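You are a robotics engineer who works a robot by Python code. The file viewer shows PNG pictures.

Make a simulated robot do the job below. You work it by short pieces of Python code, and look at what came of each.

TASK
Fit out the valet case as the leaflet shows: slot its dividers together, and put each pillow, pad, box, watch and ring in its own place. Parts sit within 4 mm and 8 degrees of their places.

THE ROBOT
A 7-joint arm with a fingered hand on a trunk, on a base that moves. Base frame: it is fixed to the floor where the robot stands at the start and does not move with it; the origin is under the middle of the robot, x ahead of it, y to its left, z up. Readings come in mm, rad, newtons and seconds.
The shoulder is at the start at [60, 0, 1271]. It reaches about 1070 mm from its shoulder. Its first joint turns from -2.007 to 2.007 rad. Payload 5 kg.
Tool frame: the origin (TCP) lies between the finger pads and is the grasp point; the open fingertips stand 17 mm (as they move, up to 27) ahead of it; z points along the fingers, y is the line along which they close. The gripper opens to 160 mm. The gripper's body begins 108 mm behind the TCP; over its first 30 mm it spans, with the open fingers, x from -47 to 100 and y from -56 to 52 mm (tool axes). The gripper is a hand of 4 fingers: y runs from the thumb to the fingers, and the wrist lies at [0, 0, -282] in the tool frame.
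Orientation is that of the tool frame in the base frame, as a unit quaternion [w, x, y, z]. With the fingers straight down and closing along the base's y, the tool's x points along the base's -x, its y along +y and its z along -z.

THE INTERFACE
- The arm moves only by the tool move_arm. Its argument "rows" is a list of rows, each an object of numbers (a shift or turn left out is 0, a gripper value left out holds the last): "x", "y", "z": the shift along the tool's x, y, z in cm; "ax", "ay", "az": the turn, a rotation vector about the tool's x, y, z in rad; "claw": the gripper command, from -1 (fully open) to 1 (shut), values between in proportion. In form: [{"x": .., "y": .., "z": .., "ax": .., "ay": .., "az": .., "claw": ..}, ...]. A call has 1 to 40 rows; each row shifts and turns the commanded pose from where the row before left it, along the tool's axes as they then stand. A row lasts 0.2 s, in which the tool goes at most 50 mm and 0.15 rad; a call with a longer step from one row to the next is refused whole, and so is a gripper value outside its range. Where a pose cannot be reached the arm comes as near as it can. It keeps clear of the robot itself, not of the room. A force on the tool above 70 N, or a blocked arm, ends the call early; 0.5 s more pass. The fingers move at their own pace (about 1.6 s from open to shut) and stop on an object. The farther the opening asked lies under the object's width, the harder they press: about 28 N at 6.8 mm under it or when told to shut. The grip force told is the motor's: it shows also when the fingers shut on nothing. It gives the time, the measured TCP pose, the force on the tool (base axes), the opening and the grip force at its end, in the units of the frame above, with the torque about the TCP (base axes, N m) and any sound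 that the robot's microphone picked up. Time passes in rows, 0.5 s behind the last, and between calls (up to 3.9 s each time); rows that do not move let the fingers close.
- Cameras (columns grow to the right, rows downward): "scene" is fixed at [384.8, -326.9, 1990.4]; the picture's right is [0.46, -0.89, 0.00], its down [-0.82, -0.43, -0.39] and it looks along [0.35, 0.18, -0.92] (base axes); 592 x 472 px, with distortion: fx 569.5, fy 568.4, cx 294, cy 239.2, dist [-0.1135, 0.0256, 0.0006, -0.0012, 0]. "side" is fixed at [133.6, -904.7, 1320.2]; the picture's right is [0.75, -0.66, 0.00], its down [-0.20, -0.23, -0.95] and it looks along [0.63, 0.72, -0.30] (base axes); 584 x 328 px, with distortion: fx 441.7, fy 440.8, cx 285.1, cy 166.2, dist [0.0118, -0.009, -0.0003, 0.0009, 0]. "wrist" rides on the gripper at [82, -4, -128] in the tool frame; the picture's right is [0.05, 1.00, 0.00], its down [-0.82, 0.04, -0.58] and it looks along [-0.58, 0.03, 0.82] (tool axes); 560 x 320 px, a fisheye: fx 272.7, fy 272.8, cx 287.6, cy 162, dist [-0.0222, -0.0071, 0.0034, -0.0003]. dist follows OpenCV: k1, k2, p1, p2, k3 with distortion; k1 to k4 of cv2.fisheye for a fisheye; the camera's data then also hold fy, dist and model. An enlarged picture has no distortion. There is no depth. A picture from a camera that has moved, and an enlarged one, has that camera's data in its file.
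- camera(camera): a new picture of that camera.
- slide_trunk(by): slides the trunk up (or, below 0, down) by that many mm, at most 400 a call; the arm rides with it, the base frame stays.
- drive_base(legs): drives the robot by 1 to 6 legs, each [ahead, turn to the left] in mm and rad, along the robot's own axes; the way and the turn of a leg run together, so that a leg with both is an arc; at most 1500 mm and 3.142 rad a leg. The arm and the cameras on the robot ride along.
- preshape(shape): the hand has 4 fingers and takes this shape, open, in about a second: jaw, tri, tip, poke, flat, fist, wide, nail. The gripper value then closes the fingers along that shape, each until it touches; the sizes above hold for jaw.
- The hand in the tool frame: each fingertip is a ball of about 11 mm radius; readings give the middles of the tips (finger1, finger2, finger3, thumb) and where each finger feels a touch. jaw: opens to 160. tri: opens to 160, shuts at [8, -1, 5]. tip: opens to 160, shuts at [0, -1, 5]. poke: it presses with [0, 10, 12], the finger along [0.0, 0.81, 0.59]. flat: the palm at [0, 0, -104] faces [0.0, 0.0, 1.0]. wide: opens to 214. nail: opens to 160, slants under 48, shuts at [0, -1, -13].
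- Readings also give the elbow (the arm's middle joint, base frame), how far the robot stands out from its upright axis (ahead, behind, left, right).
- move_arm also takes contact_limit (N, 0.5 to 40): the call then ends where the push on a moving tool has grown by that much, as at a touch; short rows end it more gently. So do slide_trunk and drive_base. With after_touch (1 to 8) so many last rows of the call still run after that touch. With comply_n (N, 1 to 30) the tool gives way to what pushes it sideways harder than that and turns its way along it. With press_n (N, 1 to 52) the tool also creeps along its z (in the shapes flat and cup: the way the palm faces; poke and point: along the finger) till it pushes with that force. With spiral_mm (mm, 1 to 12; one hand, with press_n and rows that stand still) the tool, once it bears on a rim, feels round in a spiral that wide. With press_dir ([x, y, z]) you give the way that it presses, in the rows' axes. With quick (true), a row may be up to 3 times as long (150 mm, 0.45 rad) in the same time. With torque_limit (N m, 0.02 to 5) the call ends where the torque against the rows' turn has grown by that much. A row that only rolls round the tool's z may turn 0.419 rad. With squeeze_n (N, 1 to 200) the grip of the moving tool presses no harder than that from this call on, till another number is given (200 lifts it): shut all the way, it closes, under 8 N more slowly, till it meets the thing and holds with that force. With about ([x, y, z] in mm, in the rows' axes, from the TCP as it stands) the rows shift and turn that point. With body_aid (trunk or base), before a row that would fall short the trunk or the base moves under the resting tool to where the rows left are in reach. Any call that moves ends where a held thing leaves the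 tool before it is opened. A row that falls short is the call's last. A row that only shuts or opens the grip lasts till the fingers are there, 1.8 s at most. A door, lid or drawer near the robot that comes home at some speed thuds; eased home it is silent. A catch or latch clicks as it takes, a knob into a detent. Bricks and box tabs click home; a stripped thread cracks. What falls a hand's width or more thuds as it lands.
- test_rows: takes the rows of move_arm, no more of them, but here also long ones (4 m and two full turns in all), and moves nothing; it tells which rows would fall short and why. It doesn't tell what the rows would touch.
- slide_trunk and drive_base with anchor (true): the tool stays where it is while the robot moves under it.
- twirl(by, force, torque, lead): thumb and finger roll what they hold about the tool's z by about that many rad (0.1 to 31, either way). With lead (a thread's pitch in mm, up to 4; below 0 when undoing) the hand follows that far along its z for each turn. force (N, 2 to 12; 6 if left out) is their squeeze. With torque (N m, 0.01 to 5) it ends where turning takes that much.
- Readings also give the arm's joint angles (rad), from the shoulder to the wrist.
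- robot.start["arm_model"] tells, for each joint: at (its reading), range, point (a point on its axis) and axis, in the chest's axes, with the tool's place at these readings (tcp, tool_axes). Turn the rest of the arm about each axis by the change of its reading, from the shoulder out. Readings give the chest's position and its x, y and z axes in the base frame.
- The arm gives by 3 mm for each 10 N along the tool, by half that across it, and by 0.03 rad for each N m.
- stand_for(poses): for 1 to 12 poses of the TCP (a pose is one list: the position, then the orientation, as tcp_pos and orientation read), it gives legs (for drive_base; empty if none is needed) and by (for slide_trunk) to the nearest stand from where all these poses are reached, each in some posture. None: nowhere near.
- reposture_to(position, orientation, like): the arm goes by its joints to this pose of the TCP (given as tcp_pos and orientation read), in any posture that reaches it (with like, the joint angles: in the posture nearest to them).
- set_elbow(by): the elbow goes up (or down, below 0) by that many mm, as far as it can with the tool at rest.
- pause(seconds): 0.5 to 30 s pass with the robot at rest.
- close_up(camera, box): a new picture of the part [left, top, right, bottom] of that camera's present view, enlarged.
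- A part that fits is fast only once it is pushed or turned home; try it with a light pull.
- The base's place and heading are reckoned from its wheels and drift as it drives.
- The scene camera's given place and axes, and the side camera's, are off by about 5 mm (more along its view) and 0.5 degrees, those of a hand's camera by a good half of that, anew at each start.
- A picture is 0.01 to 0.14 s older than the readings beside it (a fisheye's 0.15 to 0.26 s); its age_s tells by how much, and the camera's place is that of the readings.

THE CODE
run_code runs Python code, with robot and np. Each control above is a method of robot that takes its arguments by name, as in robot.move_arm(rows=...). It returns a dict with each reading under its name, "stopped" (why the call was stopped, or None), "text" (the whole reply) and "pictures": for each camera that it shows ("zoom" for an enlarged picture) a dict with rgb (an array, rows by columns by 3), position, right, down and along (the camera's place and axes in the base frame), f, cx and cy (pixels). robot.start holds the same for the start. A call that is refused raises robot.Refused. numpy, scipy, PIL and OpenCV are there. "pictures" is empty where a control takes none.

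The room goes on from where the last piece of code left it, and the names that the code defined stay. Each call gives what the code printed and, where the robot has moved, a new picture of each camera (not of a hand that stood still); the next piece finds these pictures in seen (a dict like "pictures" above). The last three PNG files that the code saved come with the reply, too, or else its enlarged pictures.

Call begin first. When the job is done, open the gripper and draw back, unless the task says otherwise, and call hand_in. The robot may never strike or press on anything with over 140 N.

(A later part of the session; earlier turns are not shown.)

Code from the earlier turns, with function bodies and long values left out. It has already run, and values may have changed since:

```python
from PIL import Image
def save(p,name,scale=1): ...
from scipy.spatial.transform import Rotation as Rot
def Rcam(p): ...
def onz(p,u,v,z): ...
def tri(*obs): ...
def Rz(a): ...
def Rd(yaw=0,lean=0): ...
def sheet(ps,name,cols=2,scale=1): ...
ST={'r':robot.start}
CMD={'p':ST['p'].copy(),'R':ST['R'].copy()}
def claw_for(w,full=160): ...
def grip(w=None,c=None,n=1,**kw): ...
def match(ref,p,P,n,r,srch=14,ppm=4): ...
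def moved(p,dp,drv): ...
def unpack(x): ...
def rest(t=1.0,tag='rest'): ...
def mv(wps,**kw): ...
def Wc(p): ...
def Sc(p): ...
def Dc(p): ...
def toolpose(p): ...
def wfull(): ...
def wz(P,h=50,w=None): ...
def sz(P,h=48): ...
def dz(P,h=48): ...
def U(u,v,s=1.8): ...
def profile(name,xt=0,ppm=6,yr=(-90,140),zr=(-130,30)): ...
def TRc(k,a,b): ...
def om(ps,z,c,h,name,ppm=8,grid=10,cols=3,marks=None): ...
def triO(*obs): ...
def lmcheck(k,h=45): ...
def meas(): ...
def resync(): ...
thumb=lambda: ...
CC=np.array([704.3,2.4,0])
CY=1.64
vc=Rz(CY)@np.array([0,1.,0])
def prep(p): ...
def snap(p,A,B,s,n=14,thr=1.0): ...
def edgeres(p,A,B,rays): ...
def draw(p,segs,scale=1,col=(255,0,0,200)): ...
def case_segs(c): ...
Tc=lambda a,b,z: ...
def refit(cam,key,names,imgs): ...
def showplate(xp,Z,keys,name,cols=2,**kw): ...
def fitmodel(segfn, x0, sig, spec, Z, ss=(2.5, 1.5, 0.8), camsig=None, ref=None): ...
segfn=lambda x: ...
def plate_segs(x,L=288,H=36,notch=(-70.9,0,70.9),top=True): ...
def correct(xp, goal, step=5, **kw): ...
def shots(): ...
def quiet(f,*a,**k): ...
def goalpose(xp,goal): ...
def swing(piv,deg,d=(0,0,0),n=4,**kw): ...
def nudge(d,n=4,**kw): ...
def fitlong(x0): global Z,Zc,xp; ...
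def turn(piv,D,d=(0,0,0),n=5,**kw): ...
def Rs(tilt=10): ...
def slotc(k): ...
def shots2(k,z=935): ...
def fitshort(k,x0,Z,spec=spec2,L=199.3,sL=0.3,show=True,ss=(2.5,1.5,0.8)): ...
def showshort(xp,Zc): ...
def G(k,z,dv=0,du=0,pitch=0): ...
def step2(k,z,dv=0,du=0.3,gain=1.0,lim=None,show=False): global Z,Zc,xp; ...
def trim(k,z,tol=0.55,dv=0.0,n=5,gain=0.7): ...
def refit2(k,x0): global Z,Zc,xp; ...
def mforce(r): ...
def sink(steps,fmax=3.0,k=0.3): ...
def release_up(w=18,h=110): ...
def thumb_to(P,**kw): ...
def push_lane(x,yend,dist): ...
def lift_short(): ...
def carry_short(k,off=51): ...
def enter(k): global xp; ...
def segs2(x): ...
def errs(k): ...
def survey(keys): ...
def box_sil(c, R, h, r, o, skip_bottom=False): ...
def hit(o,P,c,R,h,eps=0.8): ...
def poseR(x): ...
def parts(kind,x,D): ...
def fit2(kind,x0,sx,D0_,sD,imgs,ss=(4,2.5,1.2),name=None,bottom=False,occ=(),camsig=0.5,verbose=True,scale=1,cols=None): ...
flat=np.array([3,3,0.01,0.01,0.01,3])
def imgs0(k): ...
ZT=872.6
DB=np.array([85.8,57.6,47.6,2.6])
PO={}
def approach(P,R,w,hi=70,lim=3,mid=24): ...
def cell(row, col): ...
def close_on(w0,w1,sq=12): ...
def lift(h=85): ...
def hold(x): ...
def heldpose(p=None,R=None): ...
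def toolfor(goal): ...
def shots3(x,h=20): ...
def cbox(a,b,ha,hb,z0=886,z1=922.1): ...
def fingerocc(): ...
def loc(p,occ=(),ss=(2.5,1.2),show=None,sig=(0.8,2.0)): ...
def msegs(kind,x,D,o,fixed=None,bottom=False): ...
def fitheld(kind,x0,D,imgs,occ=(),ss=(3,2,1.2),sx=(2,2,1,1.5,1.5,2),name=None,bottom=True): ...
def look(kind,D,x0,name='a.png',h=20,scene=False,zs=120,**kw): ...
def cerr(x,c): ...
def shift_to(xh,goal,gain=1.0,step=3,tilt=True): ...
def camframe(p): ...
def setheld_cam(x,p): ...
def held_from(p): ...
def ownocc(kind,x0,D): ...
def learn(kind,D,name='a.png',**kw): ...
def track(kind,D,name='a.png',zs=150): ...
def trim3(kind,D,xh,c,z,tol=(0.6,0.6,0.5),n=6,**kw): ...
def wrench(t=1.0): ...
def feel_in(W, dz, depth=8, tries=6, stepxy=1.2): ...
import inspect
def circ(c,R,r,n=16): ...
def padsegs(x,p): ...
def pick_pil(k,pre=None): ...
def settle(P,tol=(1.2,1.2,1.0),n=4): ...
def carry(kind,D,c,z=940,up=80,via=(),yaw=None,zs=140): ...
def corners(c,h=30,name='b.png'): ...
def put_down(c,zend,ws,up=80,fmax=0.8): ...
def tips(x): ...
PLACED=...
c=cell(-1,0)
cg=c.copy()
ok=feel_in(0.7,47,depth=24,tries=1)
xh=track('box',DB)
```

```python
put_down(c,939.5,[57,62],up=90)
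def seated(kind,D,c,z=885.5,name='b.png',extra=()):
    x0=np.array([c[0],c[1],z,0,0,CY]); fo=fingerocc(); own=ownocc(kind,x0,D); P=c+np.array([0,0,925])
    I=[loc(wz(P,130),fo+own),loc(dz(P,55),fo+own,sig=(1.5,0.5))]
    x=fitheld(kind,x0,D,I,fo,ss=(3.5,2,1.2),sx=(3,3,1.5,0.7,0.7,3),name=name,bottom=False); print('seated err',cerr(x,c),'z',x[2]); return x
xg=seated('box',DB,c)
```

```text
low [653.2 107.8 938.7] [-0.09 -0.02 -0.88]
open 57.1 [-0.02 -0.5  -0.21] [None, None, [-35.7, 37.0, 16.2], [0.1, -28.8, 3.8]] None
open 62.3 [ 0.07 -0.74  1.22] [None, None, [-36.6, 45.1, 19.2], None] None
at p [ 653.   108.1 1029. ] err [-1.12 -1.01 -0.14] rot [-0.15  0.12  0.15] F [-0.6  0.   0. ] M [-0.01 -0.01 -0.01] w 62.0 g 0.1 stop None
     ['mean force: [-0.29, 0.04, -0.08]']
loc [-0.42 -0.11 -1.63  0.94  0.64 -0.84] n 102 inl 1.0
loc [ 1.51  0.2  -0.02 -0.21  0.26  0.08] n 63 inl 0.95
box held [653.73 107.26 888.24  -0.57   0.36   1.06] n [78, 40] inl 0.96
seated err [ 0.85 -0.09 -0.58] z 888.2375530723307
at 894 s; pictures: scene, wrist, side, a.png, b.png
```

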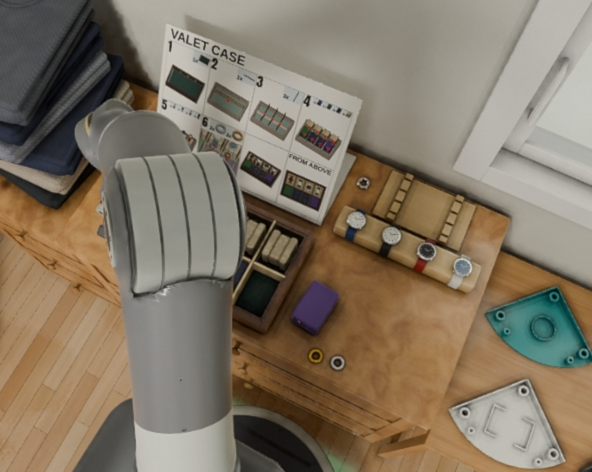

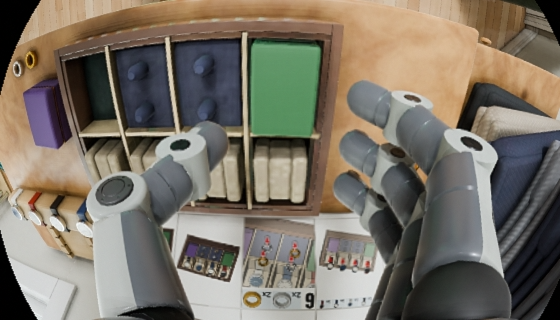

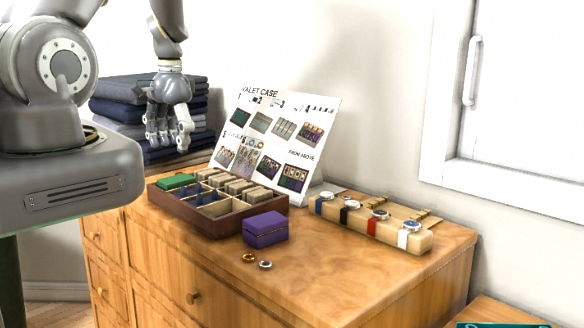

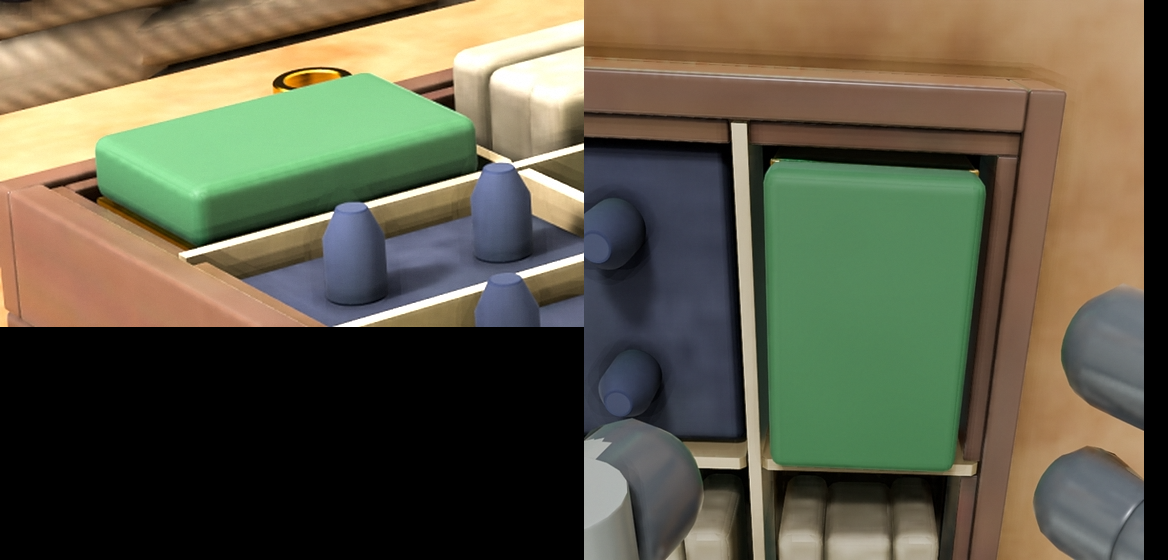

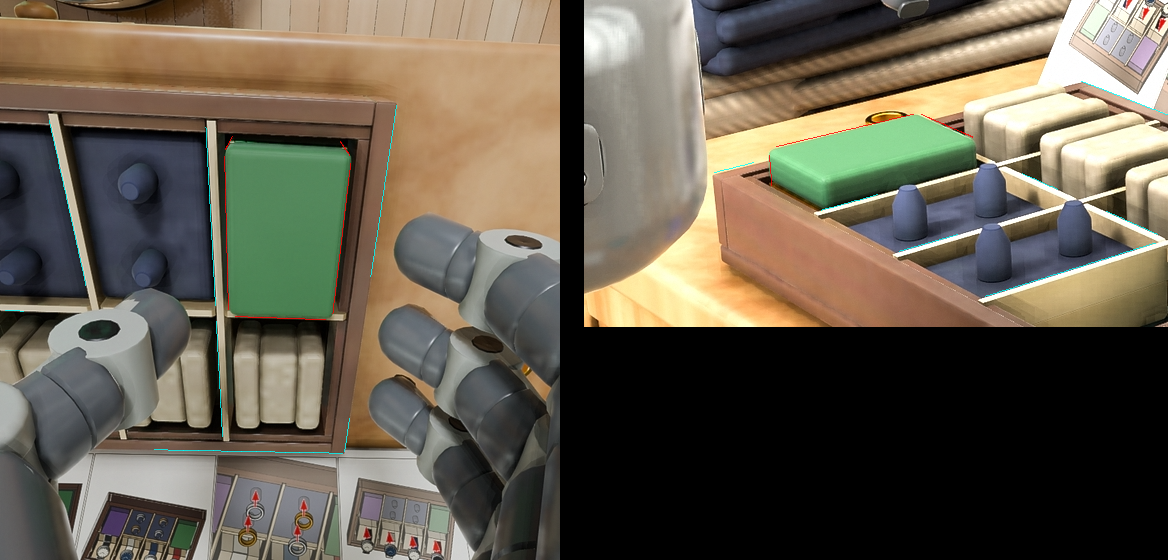

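```python
PLACED+=[(np.array([c[0],c[1],912.]),Rz(CY),np.array([44.5,30.5,25.]),0)]
x=PO['purple']; Rg=Rz(x[5]+90)@Rd(-90,1.5)
mv([((x[0],x[1],1020),Rg)],claw=claw_for(70)); meas()
x1,_=fit2('box',x,flat,DB,np.full(4,0.01),[wz(x[:3]+np.array([0,0,20]),90)]+imgs0('purple'),occ=fingerocc(),camsig=0.5)
print(x1)
# clearance of the fingers to the case's right wall
for s in(-30,0,30):
    q=x1[:3]+Rz(x1[5])@np.array([s,46+21,0]); print((q-CC)@vc)
```

```text
at p [ 684.3 -218.1 1020.1] err [-3.    1.47  0.1 ] rot [ 0.11  0.06 -0.03] F [-0.1 -0.1  0.9] M [0.06 0.   0.02] w 69.0 g 0.0 stop None
     ['mean force: [0.01, 0.01, -0.03]']
box pose [ 687.31 -219.43  872.6     0.      0.     -4.56] dims [85.8 57.6 47.6  2.6] n 142 inl 0.98
[ 687.31 -219.43  872.6     0.      0.     -4.56]
-151.40499781880536
-154.64601666076334
-157.8870355027213
at 897 s; pictures: scene, wrist, side, 1584_zoom.png
```

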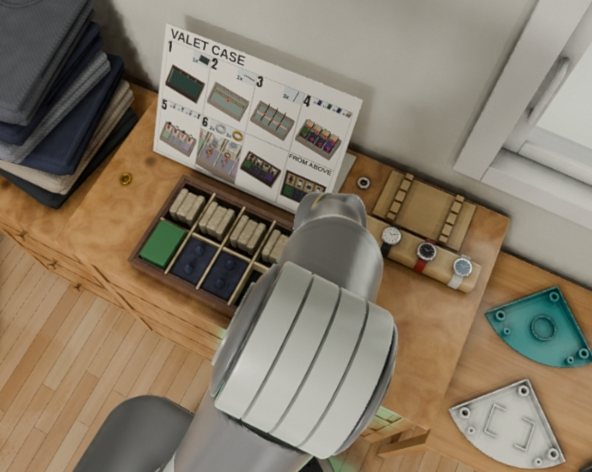

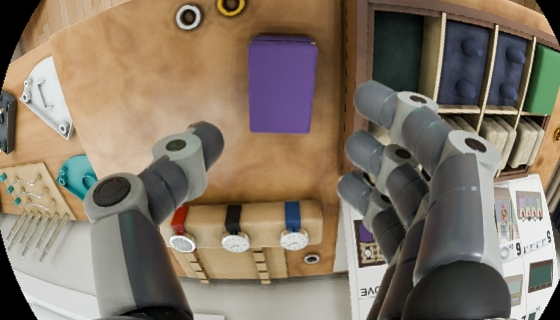

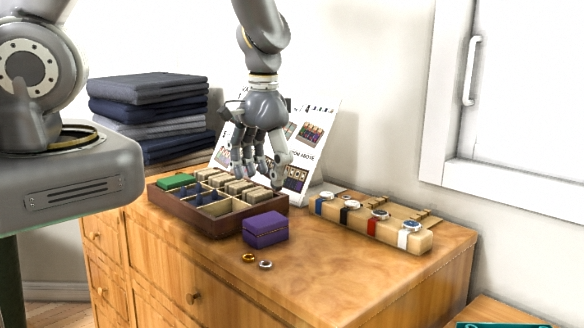

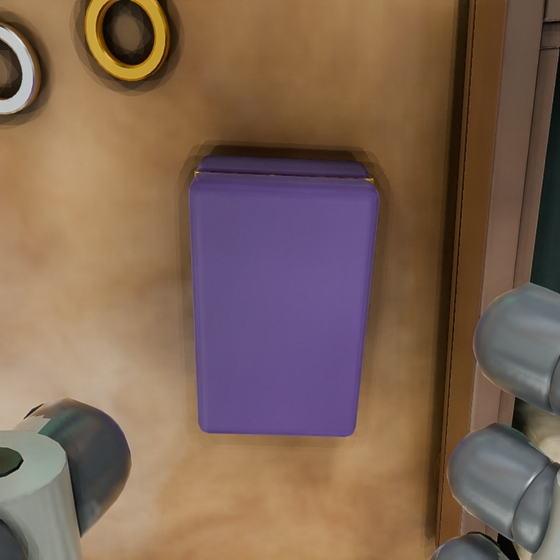

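```python
x=x1; Rg=Rz(x[5])@Rd(-90,1.2); d=Rz(x[5])@np.array([0.5,0,0]); P=(x[0]+d[0],x[1]+d[1],916)
mv([((x[0],x[1],1010),Rg)],claw=claw_for(102))
approach(P,Rg,102,hi=64,mid=24); settle(P); tips(x)
sheet([wz(x[:3]+np.array([0,0,35]),150),dz(x[:3]+np.array([0,0,45]),55)],'b.png',2)
```

```text
at p [ 686.8 -221.6 1011.3] err [-0.51 -2.17  1.3 ] rot [0.06 0.22 0.1 ] F [-0.8  0.1  1.1] M [ 0.01 -0.03 -0.01] w 100.0 g 0.1 stop None
     ['mean force: [0.38, 0.0, -0.17]']
at p [ 686.6 -220.1  982.3] err [-1.21 -0.63  2.3 ] rot [0.06 0.22 0.1 ] F [ 0.3 -0.6 -0.5] M [-0.02 -0.01 -0.01] w 100.1 g 0.1 stop None
     ['mean force: [0.3, 0.34, -0.12]']
resync [ 686.89 -220.45  982.05] e [-0.91 -0.98  2.05] [0.1  0.15 0.18]
at p [ 687.  -219.3  939.3] err [-0.81  0.17 -0.7 ] rot [-0.43  0.08 -0.39] F [-0.2  0.2  0.8] M [ 0.    0.01 -0.01] w 100.1 g 0.0 stop None
     ['mean force: [0.11, 0.2, 0.14]']
resync [ 687.34 -219.76  939.66] e [-0.46 -0.29 -0.34] [-0.4   0.09 -0.37]
rest p [ 688.9 -218.9  916. ] err [1.09 0.57 0.  ] rot [0.21 0.06 0.11] F [0.5 0.8 0.1] M [ 0.04 -0.02  0.  ] w 100.1 g 0.0 stop None
     ['mean force: [0.07, 0.23, -0.03]']
resync [ 688.48 -219.96  915.94] e [ 0.67 -0.49 -0.06] [ 0.21 -0.03  0.15]
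settled [ 688.48 -219.96  915.94] e [ 0.67 -0.49 -0.06]
[array([61.5, 29.5, 36.9]), array([62.3, -0.8, 38. ]), array([ 61.9, -30.4,  37.5]), array([-62.3,  -1.1,  38.6])]
at 908 s; pictures: scene, wrist, side, b.png
```

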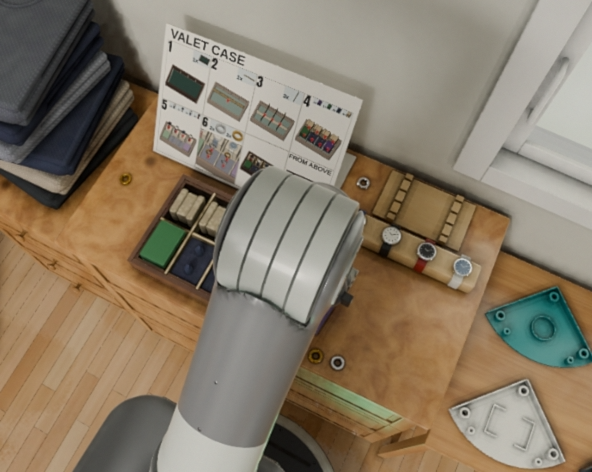

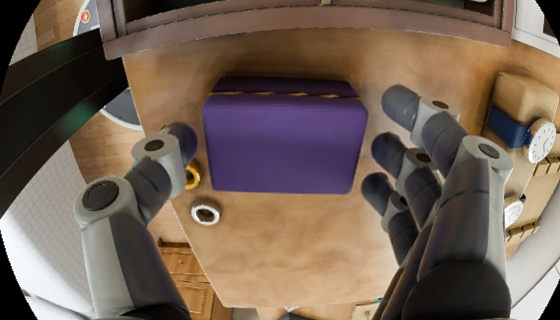

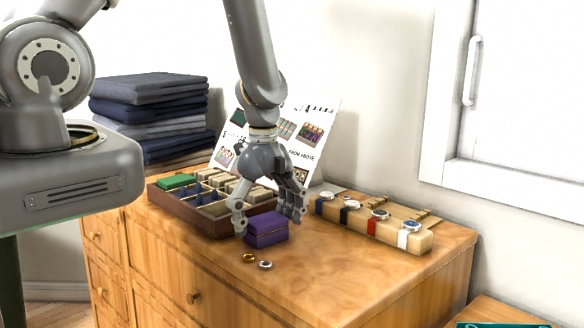

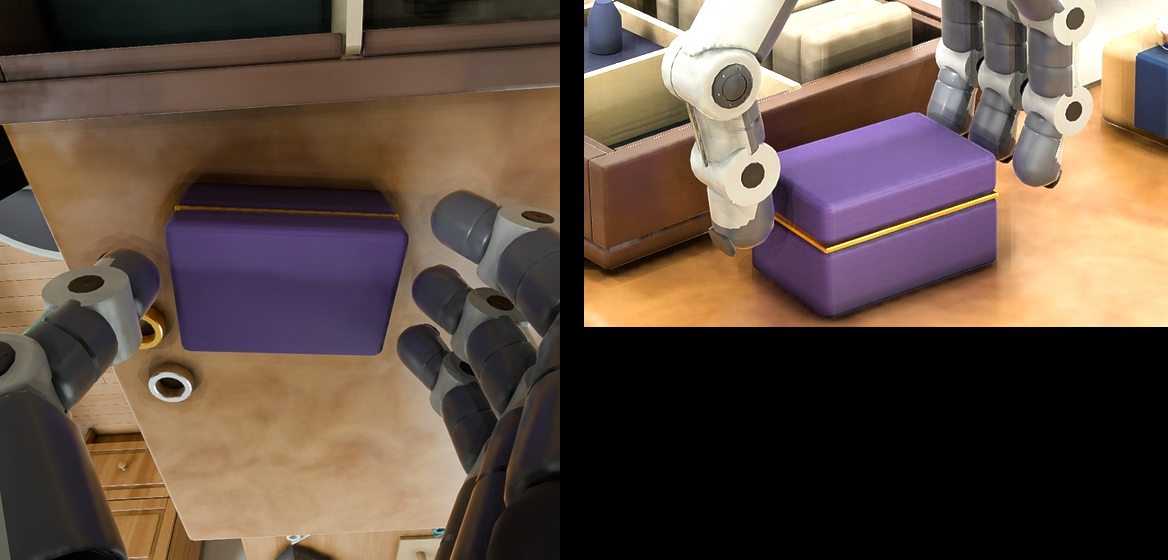

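```python
close_on(93,80); meas(); hold(x)
p0=CMD['p'].copy(); r=mv([(p0+np.array([0,0,14]),None,4)])
if r['grip_force']>2 if 'grip_force' in r else True:
    pt,Rt=toolfor([712,-275,ZT,0,0,0])
    mv([(pt+np.array([0,0,14]),Rt,10)]); resync()
    for i in range(12):
        if not quiet(sink,[min(4,max(1.2,(ST['p'][2]-pt[2])*0.5))],fmax=0.3): break
    print(ST['p'],mforce(ST['r']),pt)
meas(); sheet([wz(np.array([712,-275,905]),150),dz(np.array([712,-275,900]),55)],'b.png',2)
```

```text
grip p [ 688.9 -219.   916. ] err [0.42 0.96 0.06] rot [ 0.    0.09 -0.05] F [ 0.2  0.4 -0.1] M [ 0.   -0.01  0.02] w 93.0 g 0.2 stop None
     ['mean force: [-0.15, 0.12, 0.32]', "joints allow a turn about the tool's z of: [4.363, -4.014]"]
grip p [ 688.9 -219.   916. ] err [0.42 0.96 0.06] rot [-0.   -0.07 -0.05] F [-0.5 -0.1  0.2] M [-0.02 -0.04 -0.01] w 81.7 g 7.9 stop None
     ['mean force: [-0.19, 0.07, 0.04]', 'touch: [[28.0, 42.9, 6.2], [-0.6, 43.1, 6.3], [-29.9, 43.2, 6.8], [0.4, -43.0, 4.3]]', "joints allow a turn about the tool's z of: [4.363, -4.014]"]
[[29.5, 51.0, 6.3], [0.2, 51.4, 7.4], [-30.0, 52.4, 7.0], [0.3, -52.5, 4.1]]
at p [ 688.5 -219.5  929.8] err [ 0.02  0.46 -0.14] rot [-0.08  0.01 -0.05] F [-0.8 -0.3 -0.9] M [0.02 0.02 0.03] w 81.6 g 7.8 stop None
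     ['mean force: [-0.13, -0.03, -0.63]', 'touch: [[28.4, 43.6, 6.0], [-1.1, 43.2, 6.1], [-29.7, 42.4, 6.4], [0.6, -42.0, 3.5]]']
at p [ 712.2 -275.1  931.6] err [-1.04  0.39  1.65] rot [-0.13 -0.09 -0.31] F [ 0.3 -0.4 -1. ] M [ 0.   -0.02 -0.01] w 81.6 g 7.6 stop None
     ['mean force: [0.07, 0.29, -0.57]', 'touch: [[27.7, 42.7, 5.7], [0.5, 43.6, 5.8], [-29.6, 41.9, 5.9], [-0.2, -43.7, 4.5]]']
resync [ 712.78 -275.67  930.37] e [-0.45 -0.18  0.42] [-0.2  -0.1  -0.25]
[ 713.8 -274.9  916.7] [-0.14 -0.49  2.46] [ 713.24 -275.49  915.95]
at 925 s; pictures: scene, wrist, side, b.png
```

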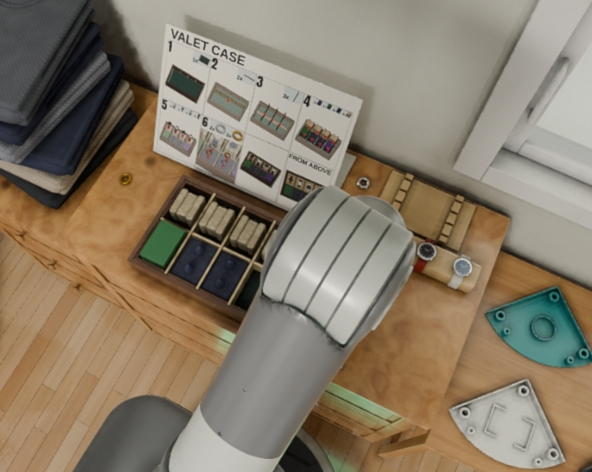

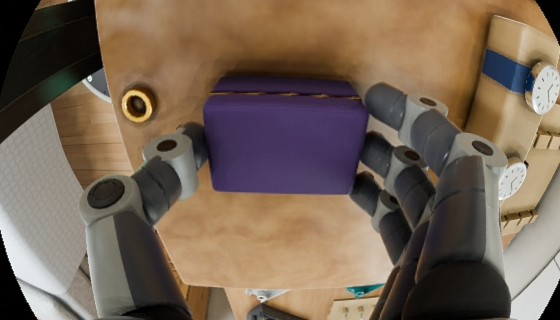

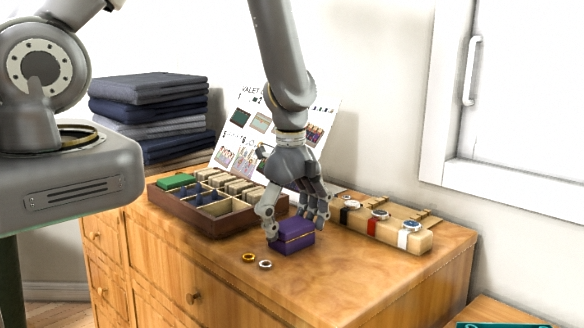

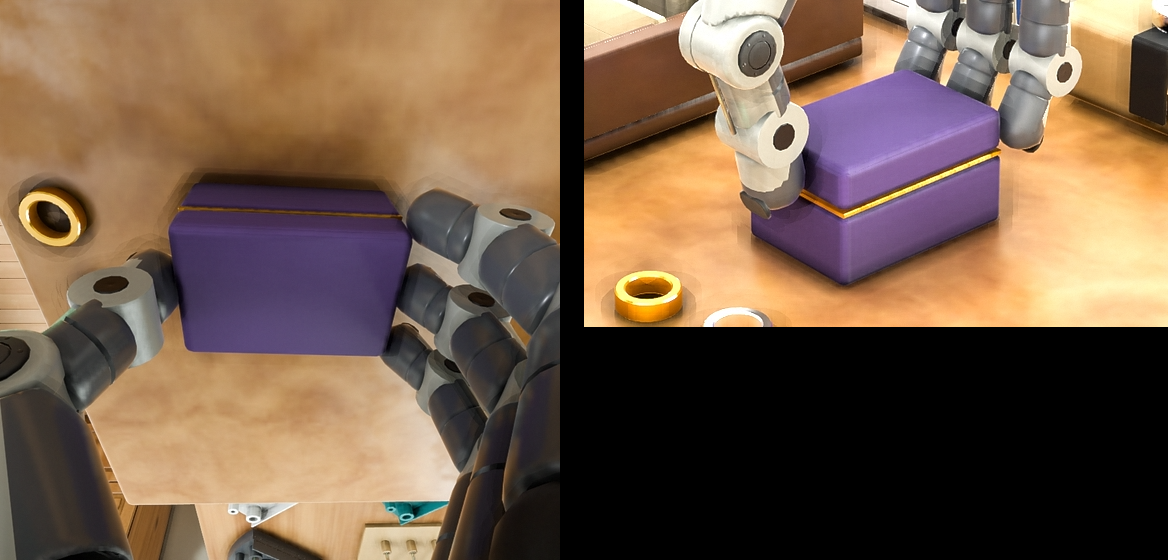

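```python
nudge((0,0,0.8),n=2); grip(88,n=2); grip(102,n=2)
p0=CMD['p'].copy(); mv([(p0+np.array([0,0,25]),None,8),(p0+np.array([0,0,85]),None,30)]); meas()
x=np.array([712.5,-275,ZT,0,0,0]); Ia=wz(x[:3]+np.array([0,0,20]),100)
Rg=Rz(90)@Rd(-90,1.5); mv([((x[0],x[1],1005),Rg)],claw=claw_for(74)); meas()
x,_=fit2('box',x,flat,DB,np.full(4,0.01),[Ia,wz(x[:3]+np.array([0,0,20]),90),dz(x[:3]+np.array([0,0,25]),45)],camsig=0.5,name='a.png')
Rg=Rz(x[5]+90)@Rd(-90,1.5); d=Rz(x[5]+90)@np.array([0.5,0,0]); P=(x[0]+d[0],x[1]+d[1],919.5)
approach(P,Rg,74,hi=60,mid=20); settle(P); tips(x)
```

```text
nudge p [ 713.9 -274.9  916.9] err [1.12 0.77 0.94] rot [ 0.07  0.01 -0.05] F [-0.2  0.   1.2] M [0.02 0.08 0.01] w 81.6 g 7.4 stop None
     ['touch: [[27.5, 43.3, 6.4], [-0.3, 43.2, 5.9], [-30.0, 42.9, 5.8], [-0.6, -43.2, 5.2]]', "joints allow a turn about the tool's z of: [4.538, -3.665]"]
grip p [ 713.9 -274.9  916.6] err [1.12 0.77 0.64] rot [ 0.07  0.01 -0.05] F [0.4 0.4 0.3] M [ 0.02  0.   -0.02] w 87.4 g 0.0 stop None
     ['mean force: [-0.28, -0.03, 0.45]', "joints allow a turn about the tool's z of: [4.538, -3.665]"]
grip p [ 714.  -274.9  916.6] err [1.22 0.77 0.64] rot [ 0.07  0.01 -0.05] F [ 1.1 -0.1 -0.5] M [0.   0.01 0.04] w 100.5 g 0.0 stop None
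     ['mean force: [0.07, 0.07, 0.18]', "joints allow a turn about the tool's z of: [4.538, -3.665]"]
at p [ 714.2 -274.3 1001.7] err [1.42 1.37 0.74] rot [-0.01 -0.07 -0.05] F [ 0.7 -0.5  0.3] M [ 0.01  0.   -0.03] w 100.7 g 0.0 stop None
     ['mean force: [0.06, -0.09, -0.22]']
at p [ 713.8 -274.8 1004.2] err [ 1.3  0.2 -0.8] rot [-0.12  0.11  0.  ] F [ 0.5  0.5 -0.1] M [0.01 0.02 0.  ] w 74.7 g 0.1 stop None
     ['mean force: [0.01, -0.17, -0.36]']
box pose [ 712.71 -275.56  872.6     0.      0.     -0.45] dims [85.8 57.6 47.6  2.6] n 151 inl 0.97
at p [ 714.4 -275.7  980.1] err [ 1.69 -0.64  0.6 ] rot [-0.12  0.12  0.45] F [0.7 0.  0.3] M [-0.02 -0.03  0.01] w 74.7 g 0.1 stop None
     ['mean force: [-0.14, 0.33, 0.08]']
resync [ 714.56 -275.9   979.63] e [ 1.85 -0.84  0.13] [-0.03  0.11  0.47]
at p [ 712.5 -272.9  939.3] err [-0.21  2.16 -0.2 ] rot [ 0.22 -0.23  0.1 ] F [-0.1 -0.5 -1.1] M [ 0.   -0.05  0.01] w 74.7 g 0.0 stop None
     ['mean force: [0.09, 0.08, -0.19]']
resync [ 712.81 -273.83  939.34] e [ 0.09  1.23 -0.16] [ 0.23 -0.19  0.04]
rest p [ 710.9 -275.3  919.1] err [-1.81 -0.24 -0.4 ] rot [-0.12  0.01 -0.47] F [-0.6 -1.  -0.3] M [0.02 0.   0.  ] w 74.7 g 0.1 stop None
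     ['mean force: [-0.41, 0.13, 0.04]']
resync [ 711.35 -275.79  918.88] e [-1.36 -0.73 -0.62] [-0.14  0.03 -0.4 ]
settled [ 712.47 -274.77  919.12] e [-0.24  0.29 -0.38]
[array([-29.6,  49.5,  41.4]), array([ 0.2, 48. , 42.1]), array([29.2, 48.8, 41.6]), array([ -0.3, -49.6,  41.8])]
at 943 s; pictures: scene, wrist, side, a.png
```

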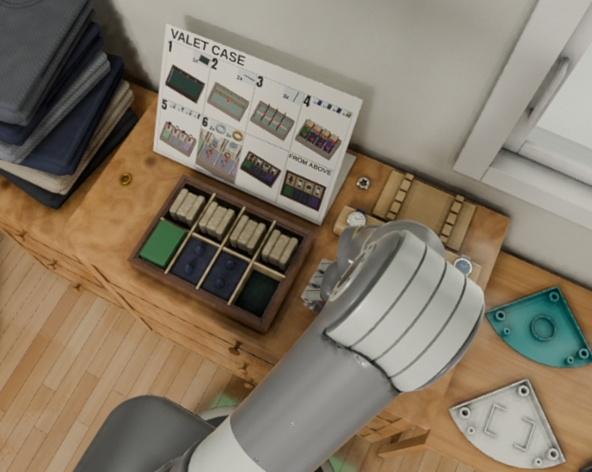

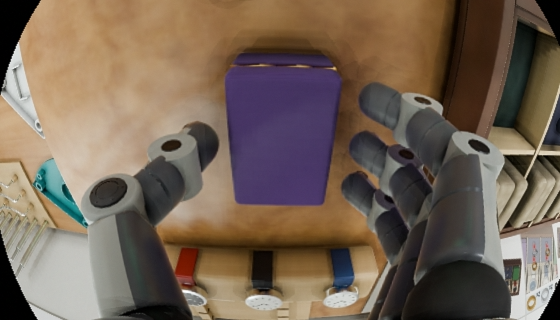

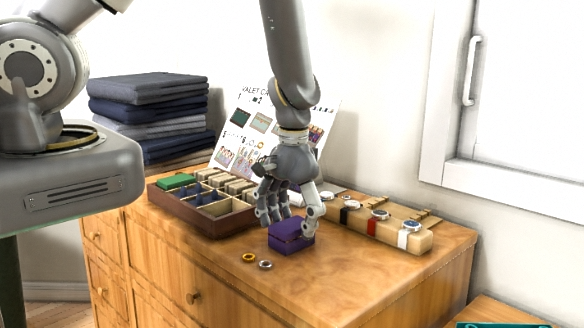

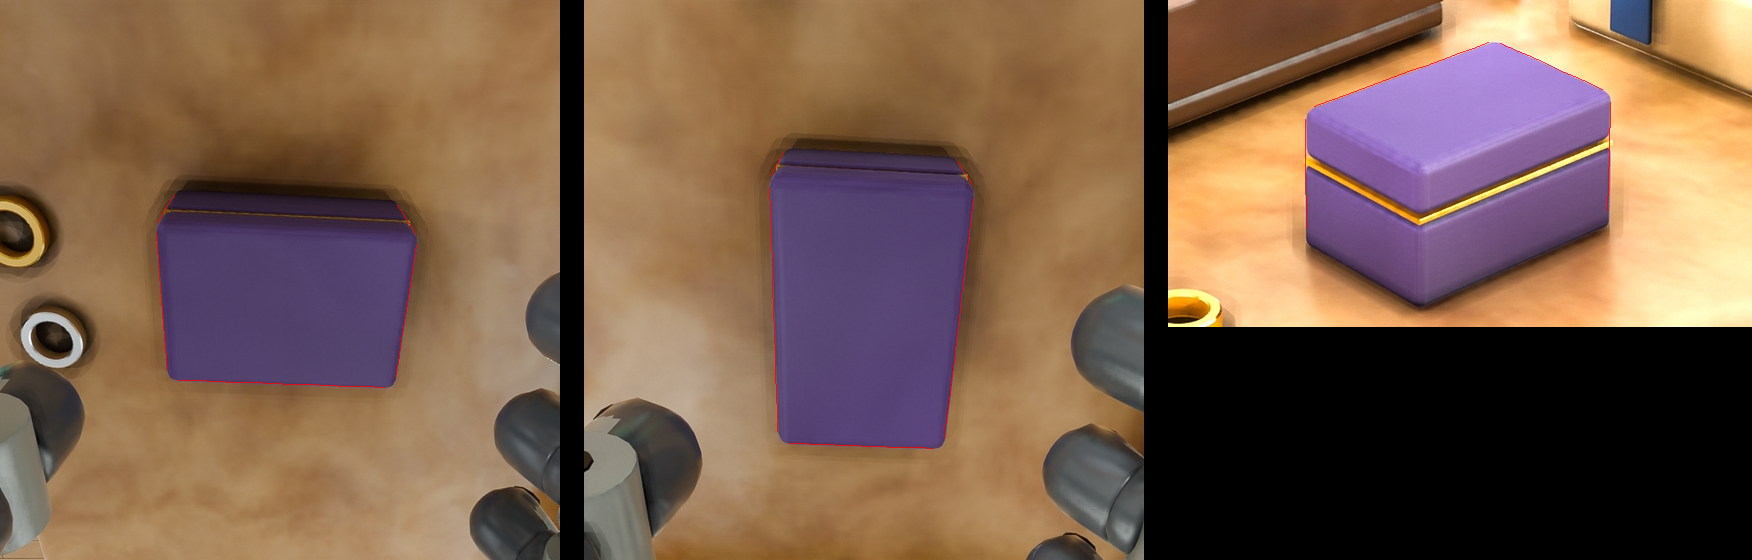

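```python
close_on(64,52); meas()
x2,_=fit2('box',x,flat,DB,np.full(4,0.01),[wz(x[:3]+np.array([0,0,25]),120)],occ=fingerocc(),camsig=0.01); hold(x2)
c=cell(-1,3); xh=carry('box',DB,c,z=944,up=80,zs=150)
save(Image.open('a.png').convert('RGB').__array__() if False else np.array(Image.open('a.png')),'b.png')
xh,ok=trim3('box',DB,xh,c,926,tol=(1,1,0.6)); print(ok)
```

```text
grip p [ 712.3 -275.2  919.3] err [-0.21 -0.03 -0.11] rot [ 0.02 -0.01 -0.07] F [-1.1  0.  -0.6] M [ 0.   -0.01  0.  ] w 64.3 g 0.0 stop None
     ['mean force: [0.11, 0.04, 0.02]', "joints allow a turn about the tool's z of: [6.109, -2.094]"]
grip p [ 712.3 -275.2  919.1] err [-0.21 -0.03 -0.31] rot [ 0.02 -0.01 -0.07] F [ 0.4 -1.2  1. ] M [ 0.02  0.   -0.04] w 54.1 g 8.0 stop None
     ['mean force: [0.06, -0.08, 0.21]', 'touch: [[30.1, 29.0, 6.0], [-0.4, 28.6, 6.1], [-29.5, 28.8, 6.1], [-0.2, -29.2, 4.1]]', "joints allow a turn about the tool's z of: [6.109, -2.094]"]
[[30.5, 37.2, 5.4], [-0.2, 37.2, 6.4], [-30.5, 38.1, 6.5], [0.4, -39.7, 3.1]]
box pose [ 712.75 -274.52  872.6     0.      0.     -0.69] dims [85.8 57.6 47.6  2.6] n 30 inl 0.97
at p [ 657.9 -105.5  992.2] err [-0.89 -0.    1.88] rot [0.14 0.02 0.15] F [ 0.3  0.2 -1.9] M [-0.01  0.04  0.  ] w 54.1 g 7.8 stop None
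     ['mean force: [-0.12, 0.28, -0.87]', 'touch: [[29.2, 29.2, 6.3], [-0.3, 29.4, 5.9], [-29.7, 29.3, 6.4], [0.1, -28.9, 3.9]]']
resync [ 657.53 -105.71  991.31] e [-1.26 -0.21  0.99] [0.15 0.   0.22]
loc [-0.09 -0.39  1.78 -0.39  0.46 -1.05] n 58 inl 0.95
loc [ 1.63  0.43 -0.16 -0.2   0.11 -0.01] n 39 inl 1.0
box held [ 656.49 -106.14  946.29    1.02   -0.74    2.07] n [58, 52] inl 0.92
err [-2.49 -0.77  0.43]
  err [-2.49 -0.77  0.43] z 946.3 tilt [ 1.02 -0.74]
  err [ 1.52  1.11 -0.06] z 924.9 tilt [-0.09 -0.1 ]
  err [ 0.71  0.82 -0.09] z 925.7 tilt [-0.12 -0.07]
True
at 956 s; pictures: scene, wrist, side, b.png, a.png
```

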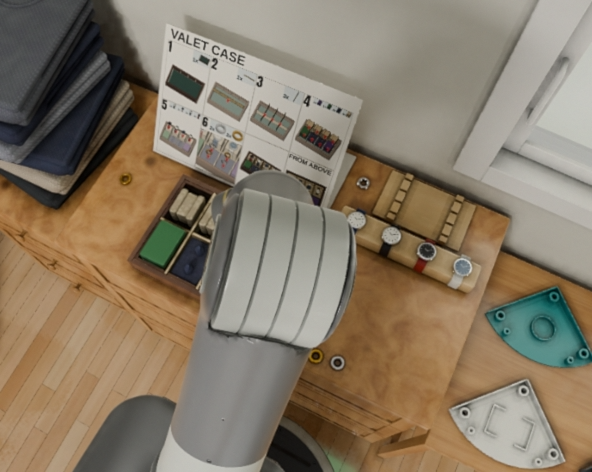

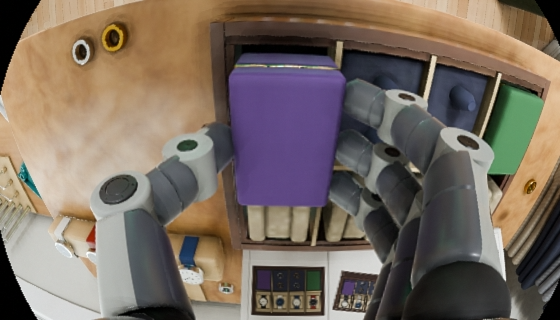

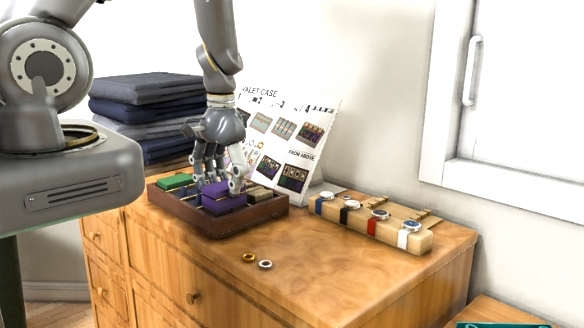

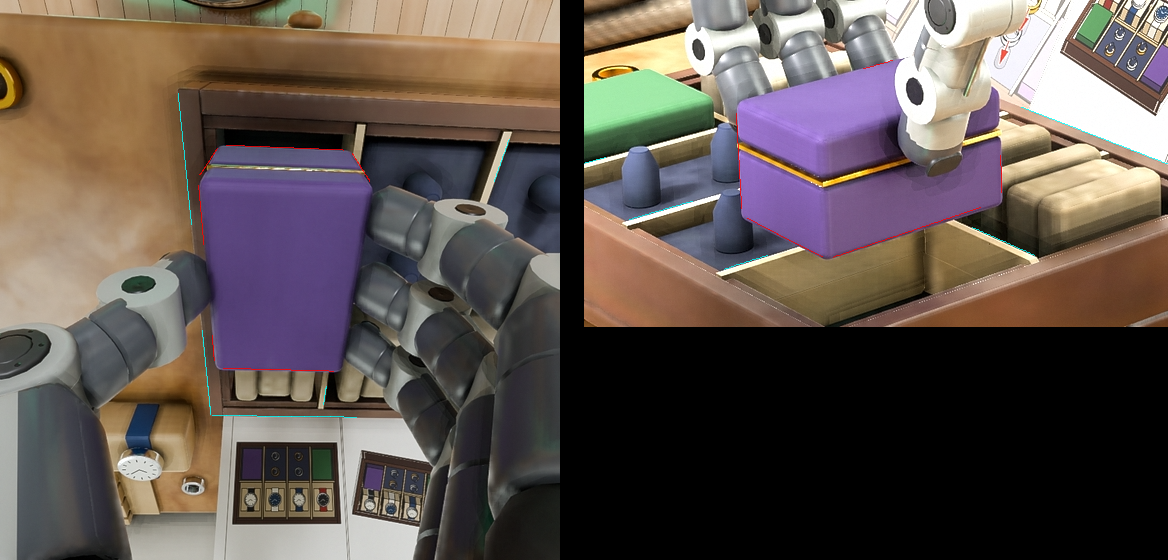

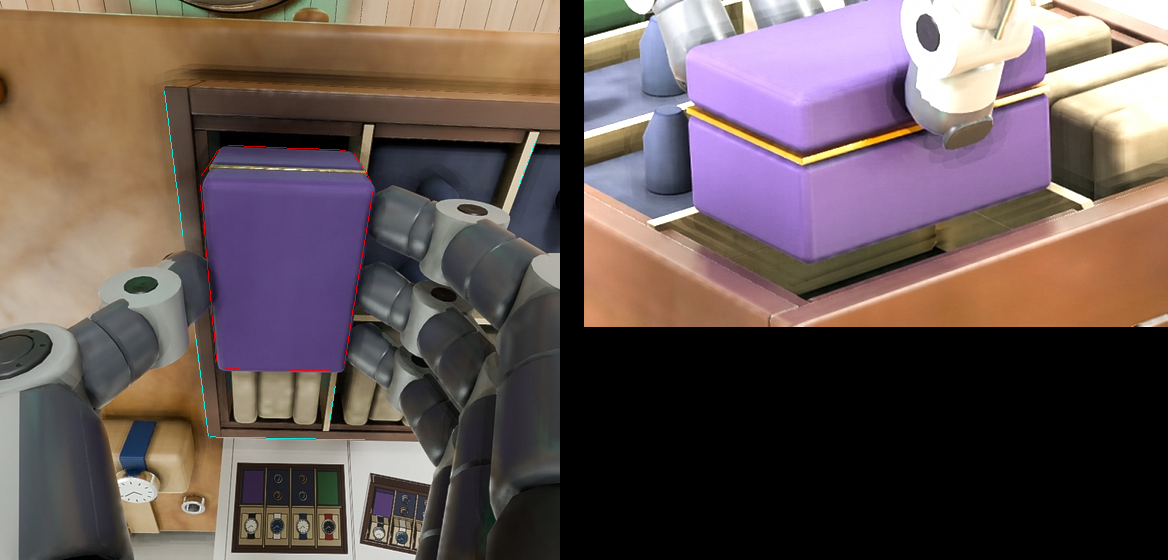

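```python
nudge((-0.5,-0.6,-4),n=3); rest(0.5)
ok=quiet(sink,[4,4,4,4,4,3,2,1.5],fmax=0.4); print(ok,ST['p'],mforce(ST['r']),ST['r'].get('touch'))
meas(); xh=track('box',DB); print(xh,cerr(xh,c))
```

```text
nudge p [ 660.8 -105.3  968. ] err [ 1.63  0.05 -0.12] rot [-0.23 -0.24 -0.11] F [-0.3 -0.1 -1.4] M [-0.01  0.03  0.03] w 54.1 g 9.7 stop None
     ['touch: [[29.2, 29.0, 5.8], [-0.3, 28.5, 6.0], [-30.5, 29.1, 5.6], [-0.1, -28.9, 4.7]]', "joints allow a turn about the tool's z of: [6.109, -2.443]"]
rest p [ 660.9 -105.1  968. ] err [ 1.73  0.25 -0.12] rot [-0.23 -0.24 -0.11] F [-0.4 -0.5 -1.1] M [0.02 0.   0.  ] w 54.1 g 9.1 stop None
     ['mean force: [0.02, -0.06, -0.53]', 'touch: [[30.5, 28.7, 6.5], [0.1, 29.0, 5.9], [-30.5, 29.4, 5.9], [0.9, -28.6, 4.0]]']
True [ 659.5 -104.3  941.5] [-0.01  0.06 -0.56] [[29.9, 28.1, 6.6], [-0.2, 29.4, 5.5], [-30.0, 28.6, 6.0], [-0.3, -28.7, 4.0]]
loc [-0.36 -0.05  0.12 -1.25  0.73  0.76] n 62 inl 0.89
[ 659.65 -104.85  896.21   -0.17   -0.1     1.61] [ 0.7   0.42 -0.03]
at 969 s; pictures: scene, wrist, side, a.png
```

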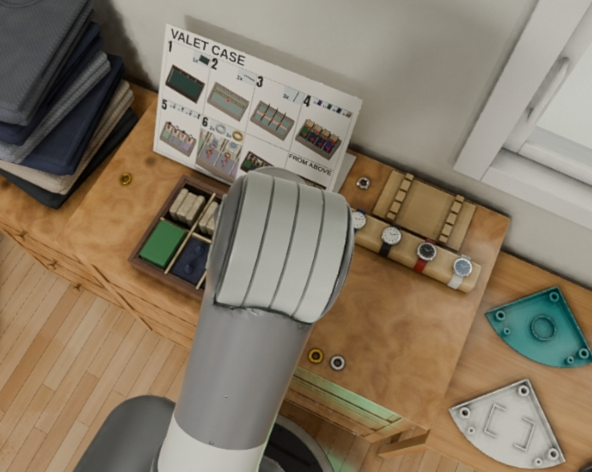

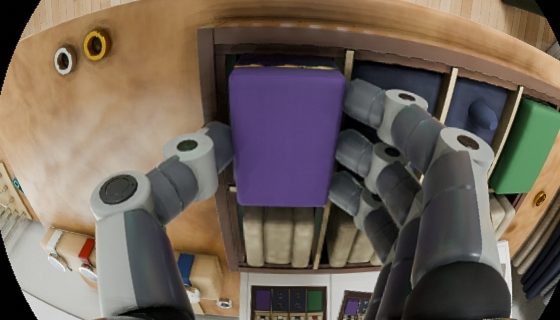

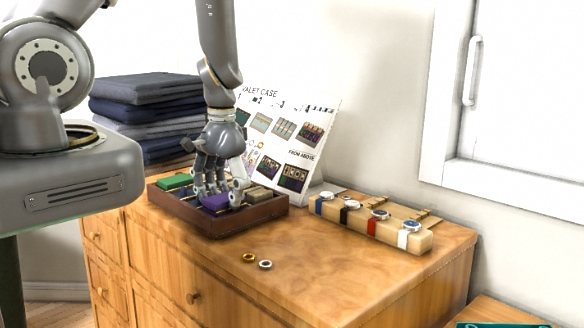

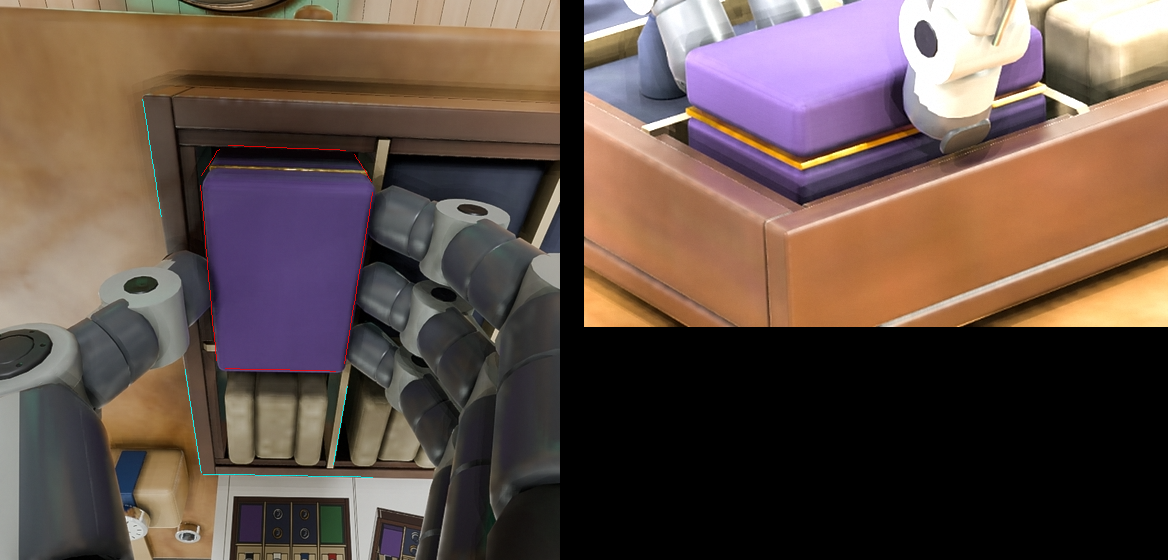

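```python
put_down(c,940.2,[57,62],up=90)
xp=seated('box',DB,c,z=887)
```

```text
low [ 659.  -104.2  939.8] [ 0.08  0.51 -0.81]
open 57.0 [-0.08  0.06 -0.46] [None, None, None, [0.0, -29.2, 3.9]] None
open 61.6 [ 0.   -0.05 -0.46] None None
at p [ 658.7 -105.1 1026.9] err [-0.47  0.25 -2.64] rot [-0.23 -0.13  0.  ] F [ 0.1 -0.4  0.4] M [ 0.03 -0.03 -0.03] w 61.7 g 0.1 stop None
     ['mean force: [0.02, 0.11, -0.13]']
loc [ 0.14  1.45  0.66  0.27  0.15 -0.22] n 94 inl 0.97
loc [ 1.22 -0.13 -0.11 -0.16 -0.01 -0.07] n 50 inl 1.0
box held [ 659.09 -105.11  888.79   -0.71    0.37    1.12] n [66, 44] inl 0.97
seated err [ 0.13  0.18 -0.52] z 888.7912380466975
at 976 s; pictures: scene, wrist, side, a.png, b.png
```

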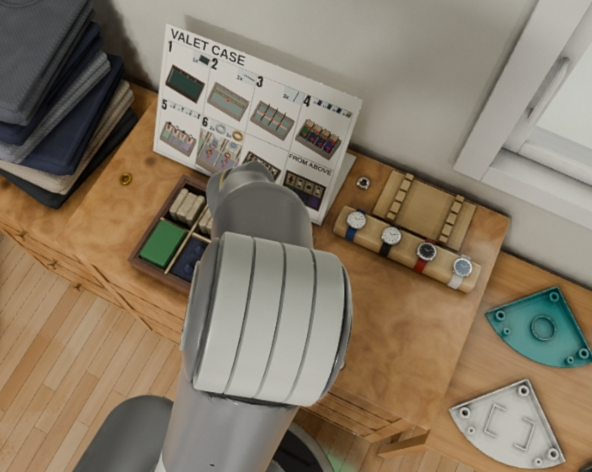

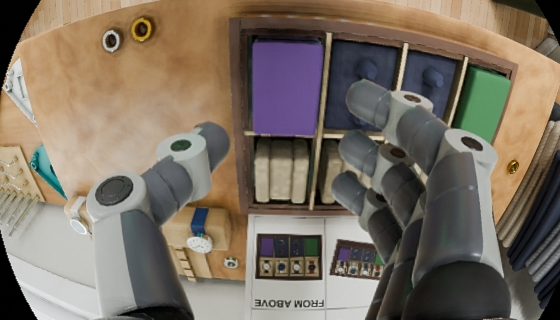

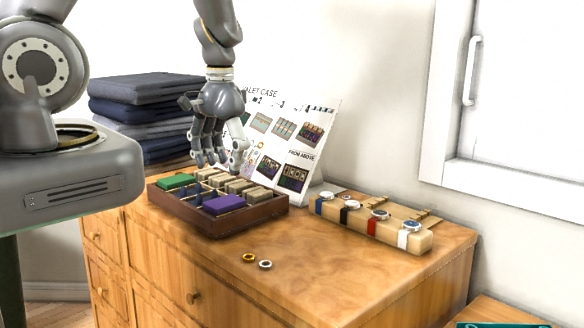

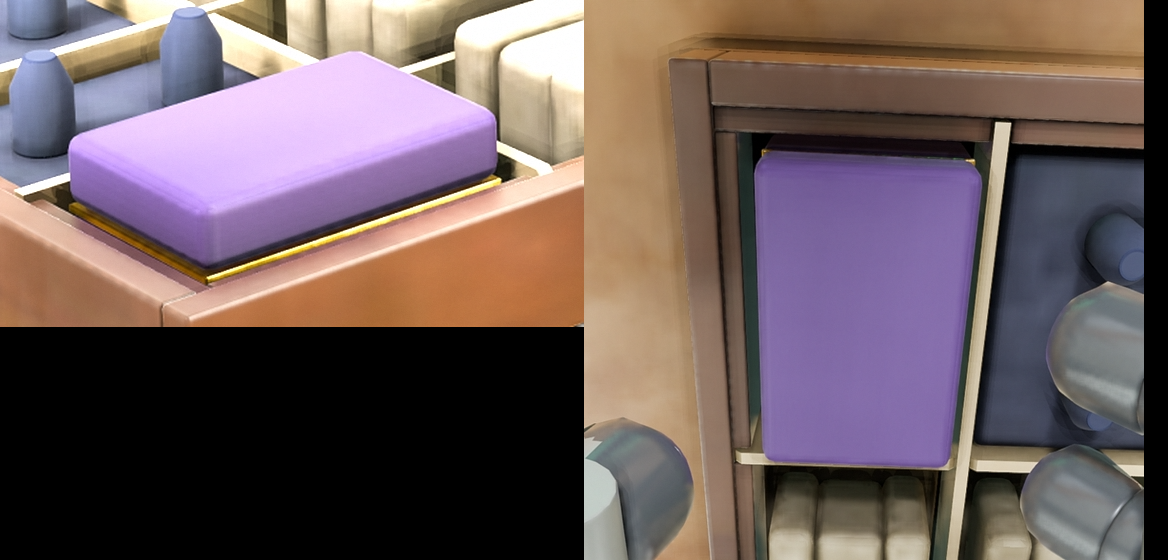

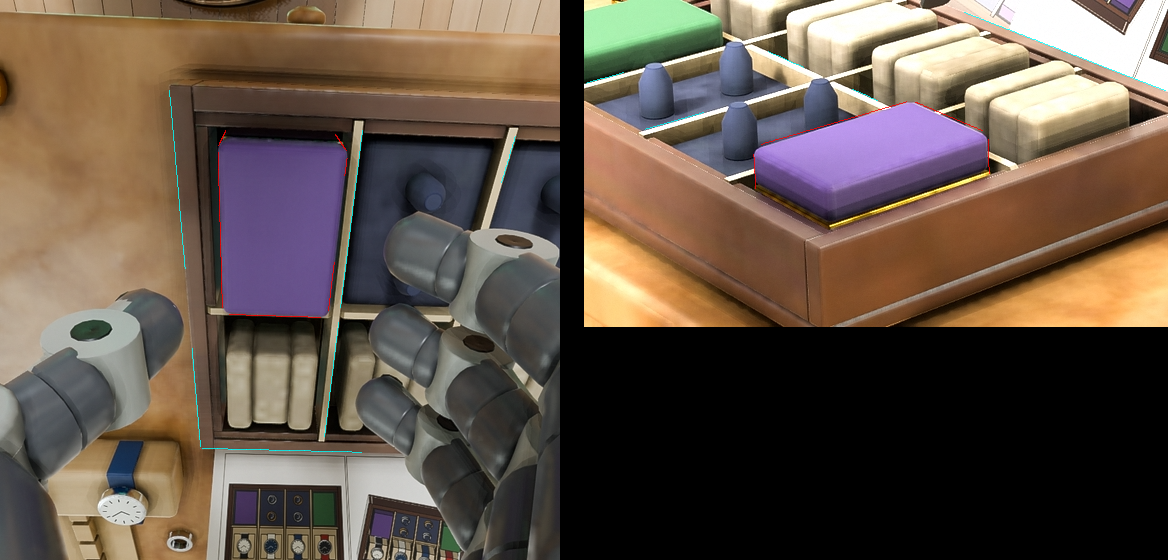

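```python
PLACED+=[(np.array([c[0],c[1],912.]),Rz(CY),np.array([44.5,30.5,25.]),0)]
mv([((700,0,1035),Rd(1.6,0))],claw=claw_for(150)); meas()
Wa=wz(np.array([690,0,925]),150); Wa=loc(Wa,fingerocc())
Da=loc(dz(np.array([690,0,925]),75),fingerocc(),sig=(1.5,0.5))
Wp=wz(np.array([656,0,930]),75); Dp=dz(np.array([656,0,930]),36)
def like(p,pl,p0):  # apply the correction that took p0 to pl
    R=Rcam(pl).T@Rcam(p0); return moved(p,pl['position']-p0['position'],Rot.from_matrix(R).as_rotvec())
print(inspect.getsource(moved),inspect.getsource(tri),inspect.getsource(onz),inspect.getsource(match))
save(Wa,'a.png',2); sheet([Wp,Dp],'b.png',2,1.7)
```

```text
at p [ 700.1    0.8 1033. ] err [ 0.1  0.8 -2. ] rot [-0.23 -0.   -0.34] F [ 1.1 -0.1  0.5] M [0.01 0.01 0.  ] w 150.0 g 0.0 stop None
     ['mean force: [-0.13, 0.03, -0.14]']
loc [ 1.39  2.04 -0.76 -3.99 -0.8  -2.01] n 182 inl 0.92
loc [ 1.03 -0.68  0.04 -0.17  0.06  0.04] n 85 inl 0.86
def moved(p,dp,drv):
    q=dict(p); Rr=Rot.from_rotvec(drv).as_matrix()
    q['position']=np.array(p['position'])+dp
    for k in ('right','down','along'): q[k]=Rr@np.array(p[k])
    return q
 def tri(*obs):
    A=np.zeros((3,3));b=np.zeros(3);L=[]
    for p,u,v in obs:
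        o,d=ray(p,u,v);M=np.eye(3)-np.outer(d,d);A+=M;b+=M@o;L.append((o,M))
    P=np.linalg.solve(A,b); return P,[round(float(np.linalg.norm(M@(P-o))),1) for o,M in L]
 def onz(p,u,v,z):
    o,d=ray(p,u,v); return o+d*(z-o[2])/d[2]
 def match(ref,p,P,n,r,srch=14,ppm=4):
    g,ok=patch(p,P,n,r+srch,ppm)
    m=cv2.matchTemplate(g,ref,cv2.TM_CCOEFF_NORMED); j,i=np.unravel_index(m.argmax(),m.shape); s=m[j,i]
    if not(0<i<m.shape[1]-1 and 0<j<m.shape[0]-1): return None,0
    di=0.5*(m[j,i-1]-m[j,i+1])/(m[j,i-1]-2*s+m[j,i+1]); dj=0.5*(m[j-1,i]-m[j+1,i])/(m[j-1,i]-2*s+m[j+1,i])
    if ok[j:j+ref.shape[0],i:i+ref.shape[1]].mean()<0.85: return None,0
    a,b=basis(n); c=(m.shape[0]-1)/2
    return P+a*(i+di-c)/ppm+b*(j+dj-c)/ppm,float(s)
at 978 s; pictures: scene, wrist, side, a.png, b.png
```

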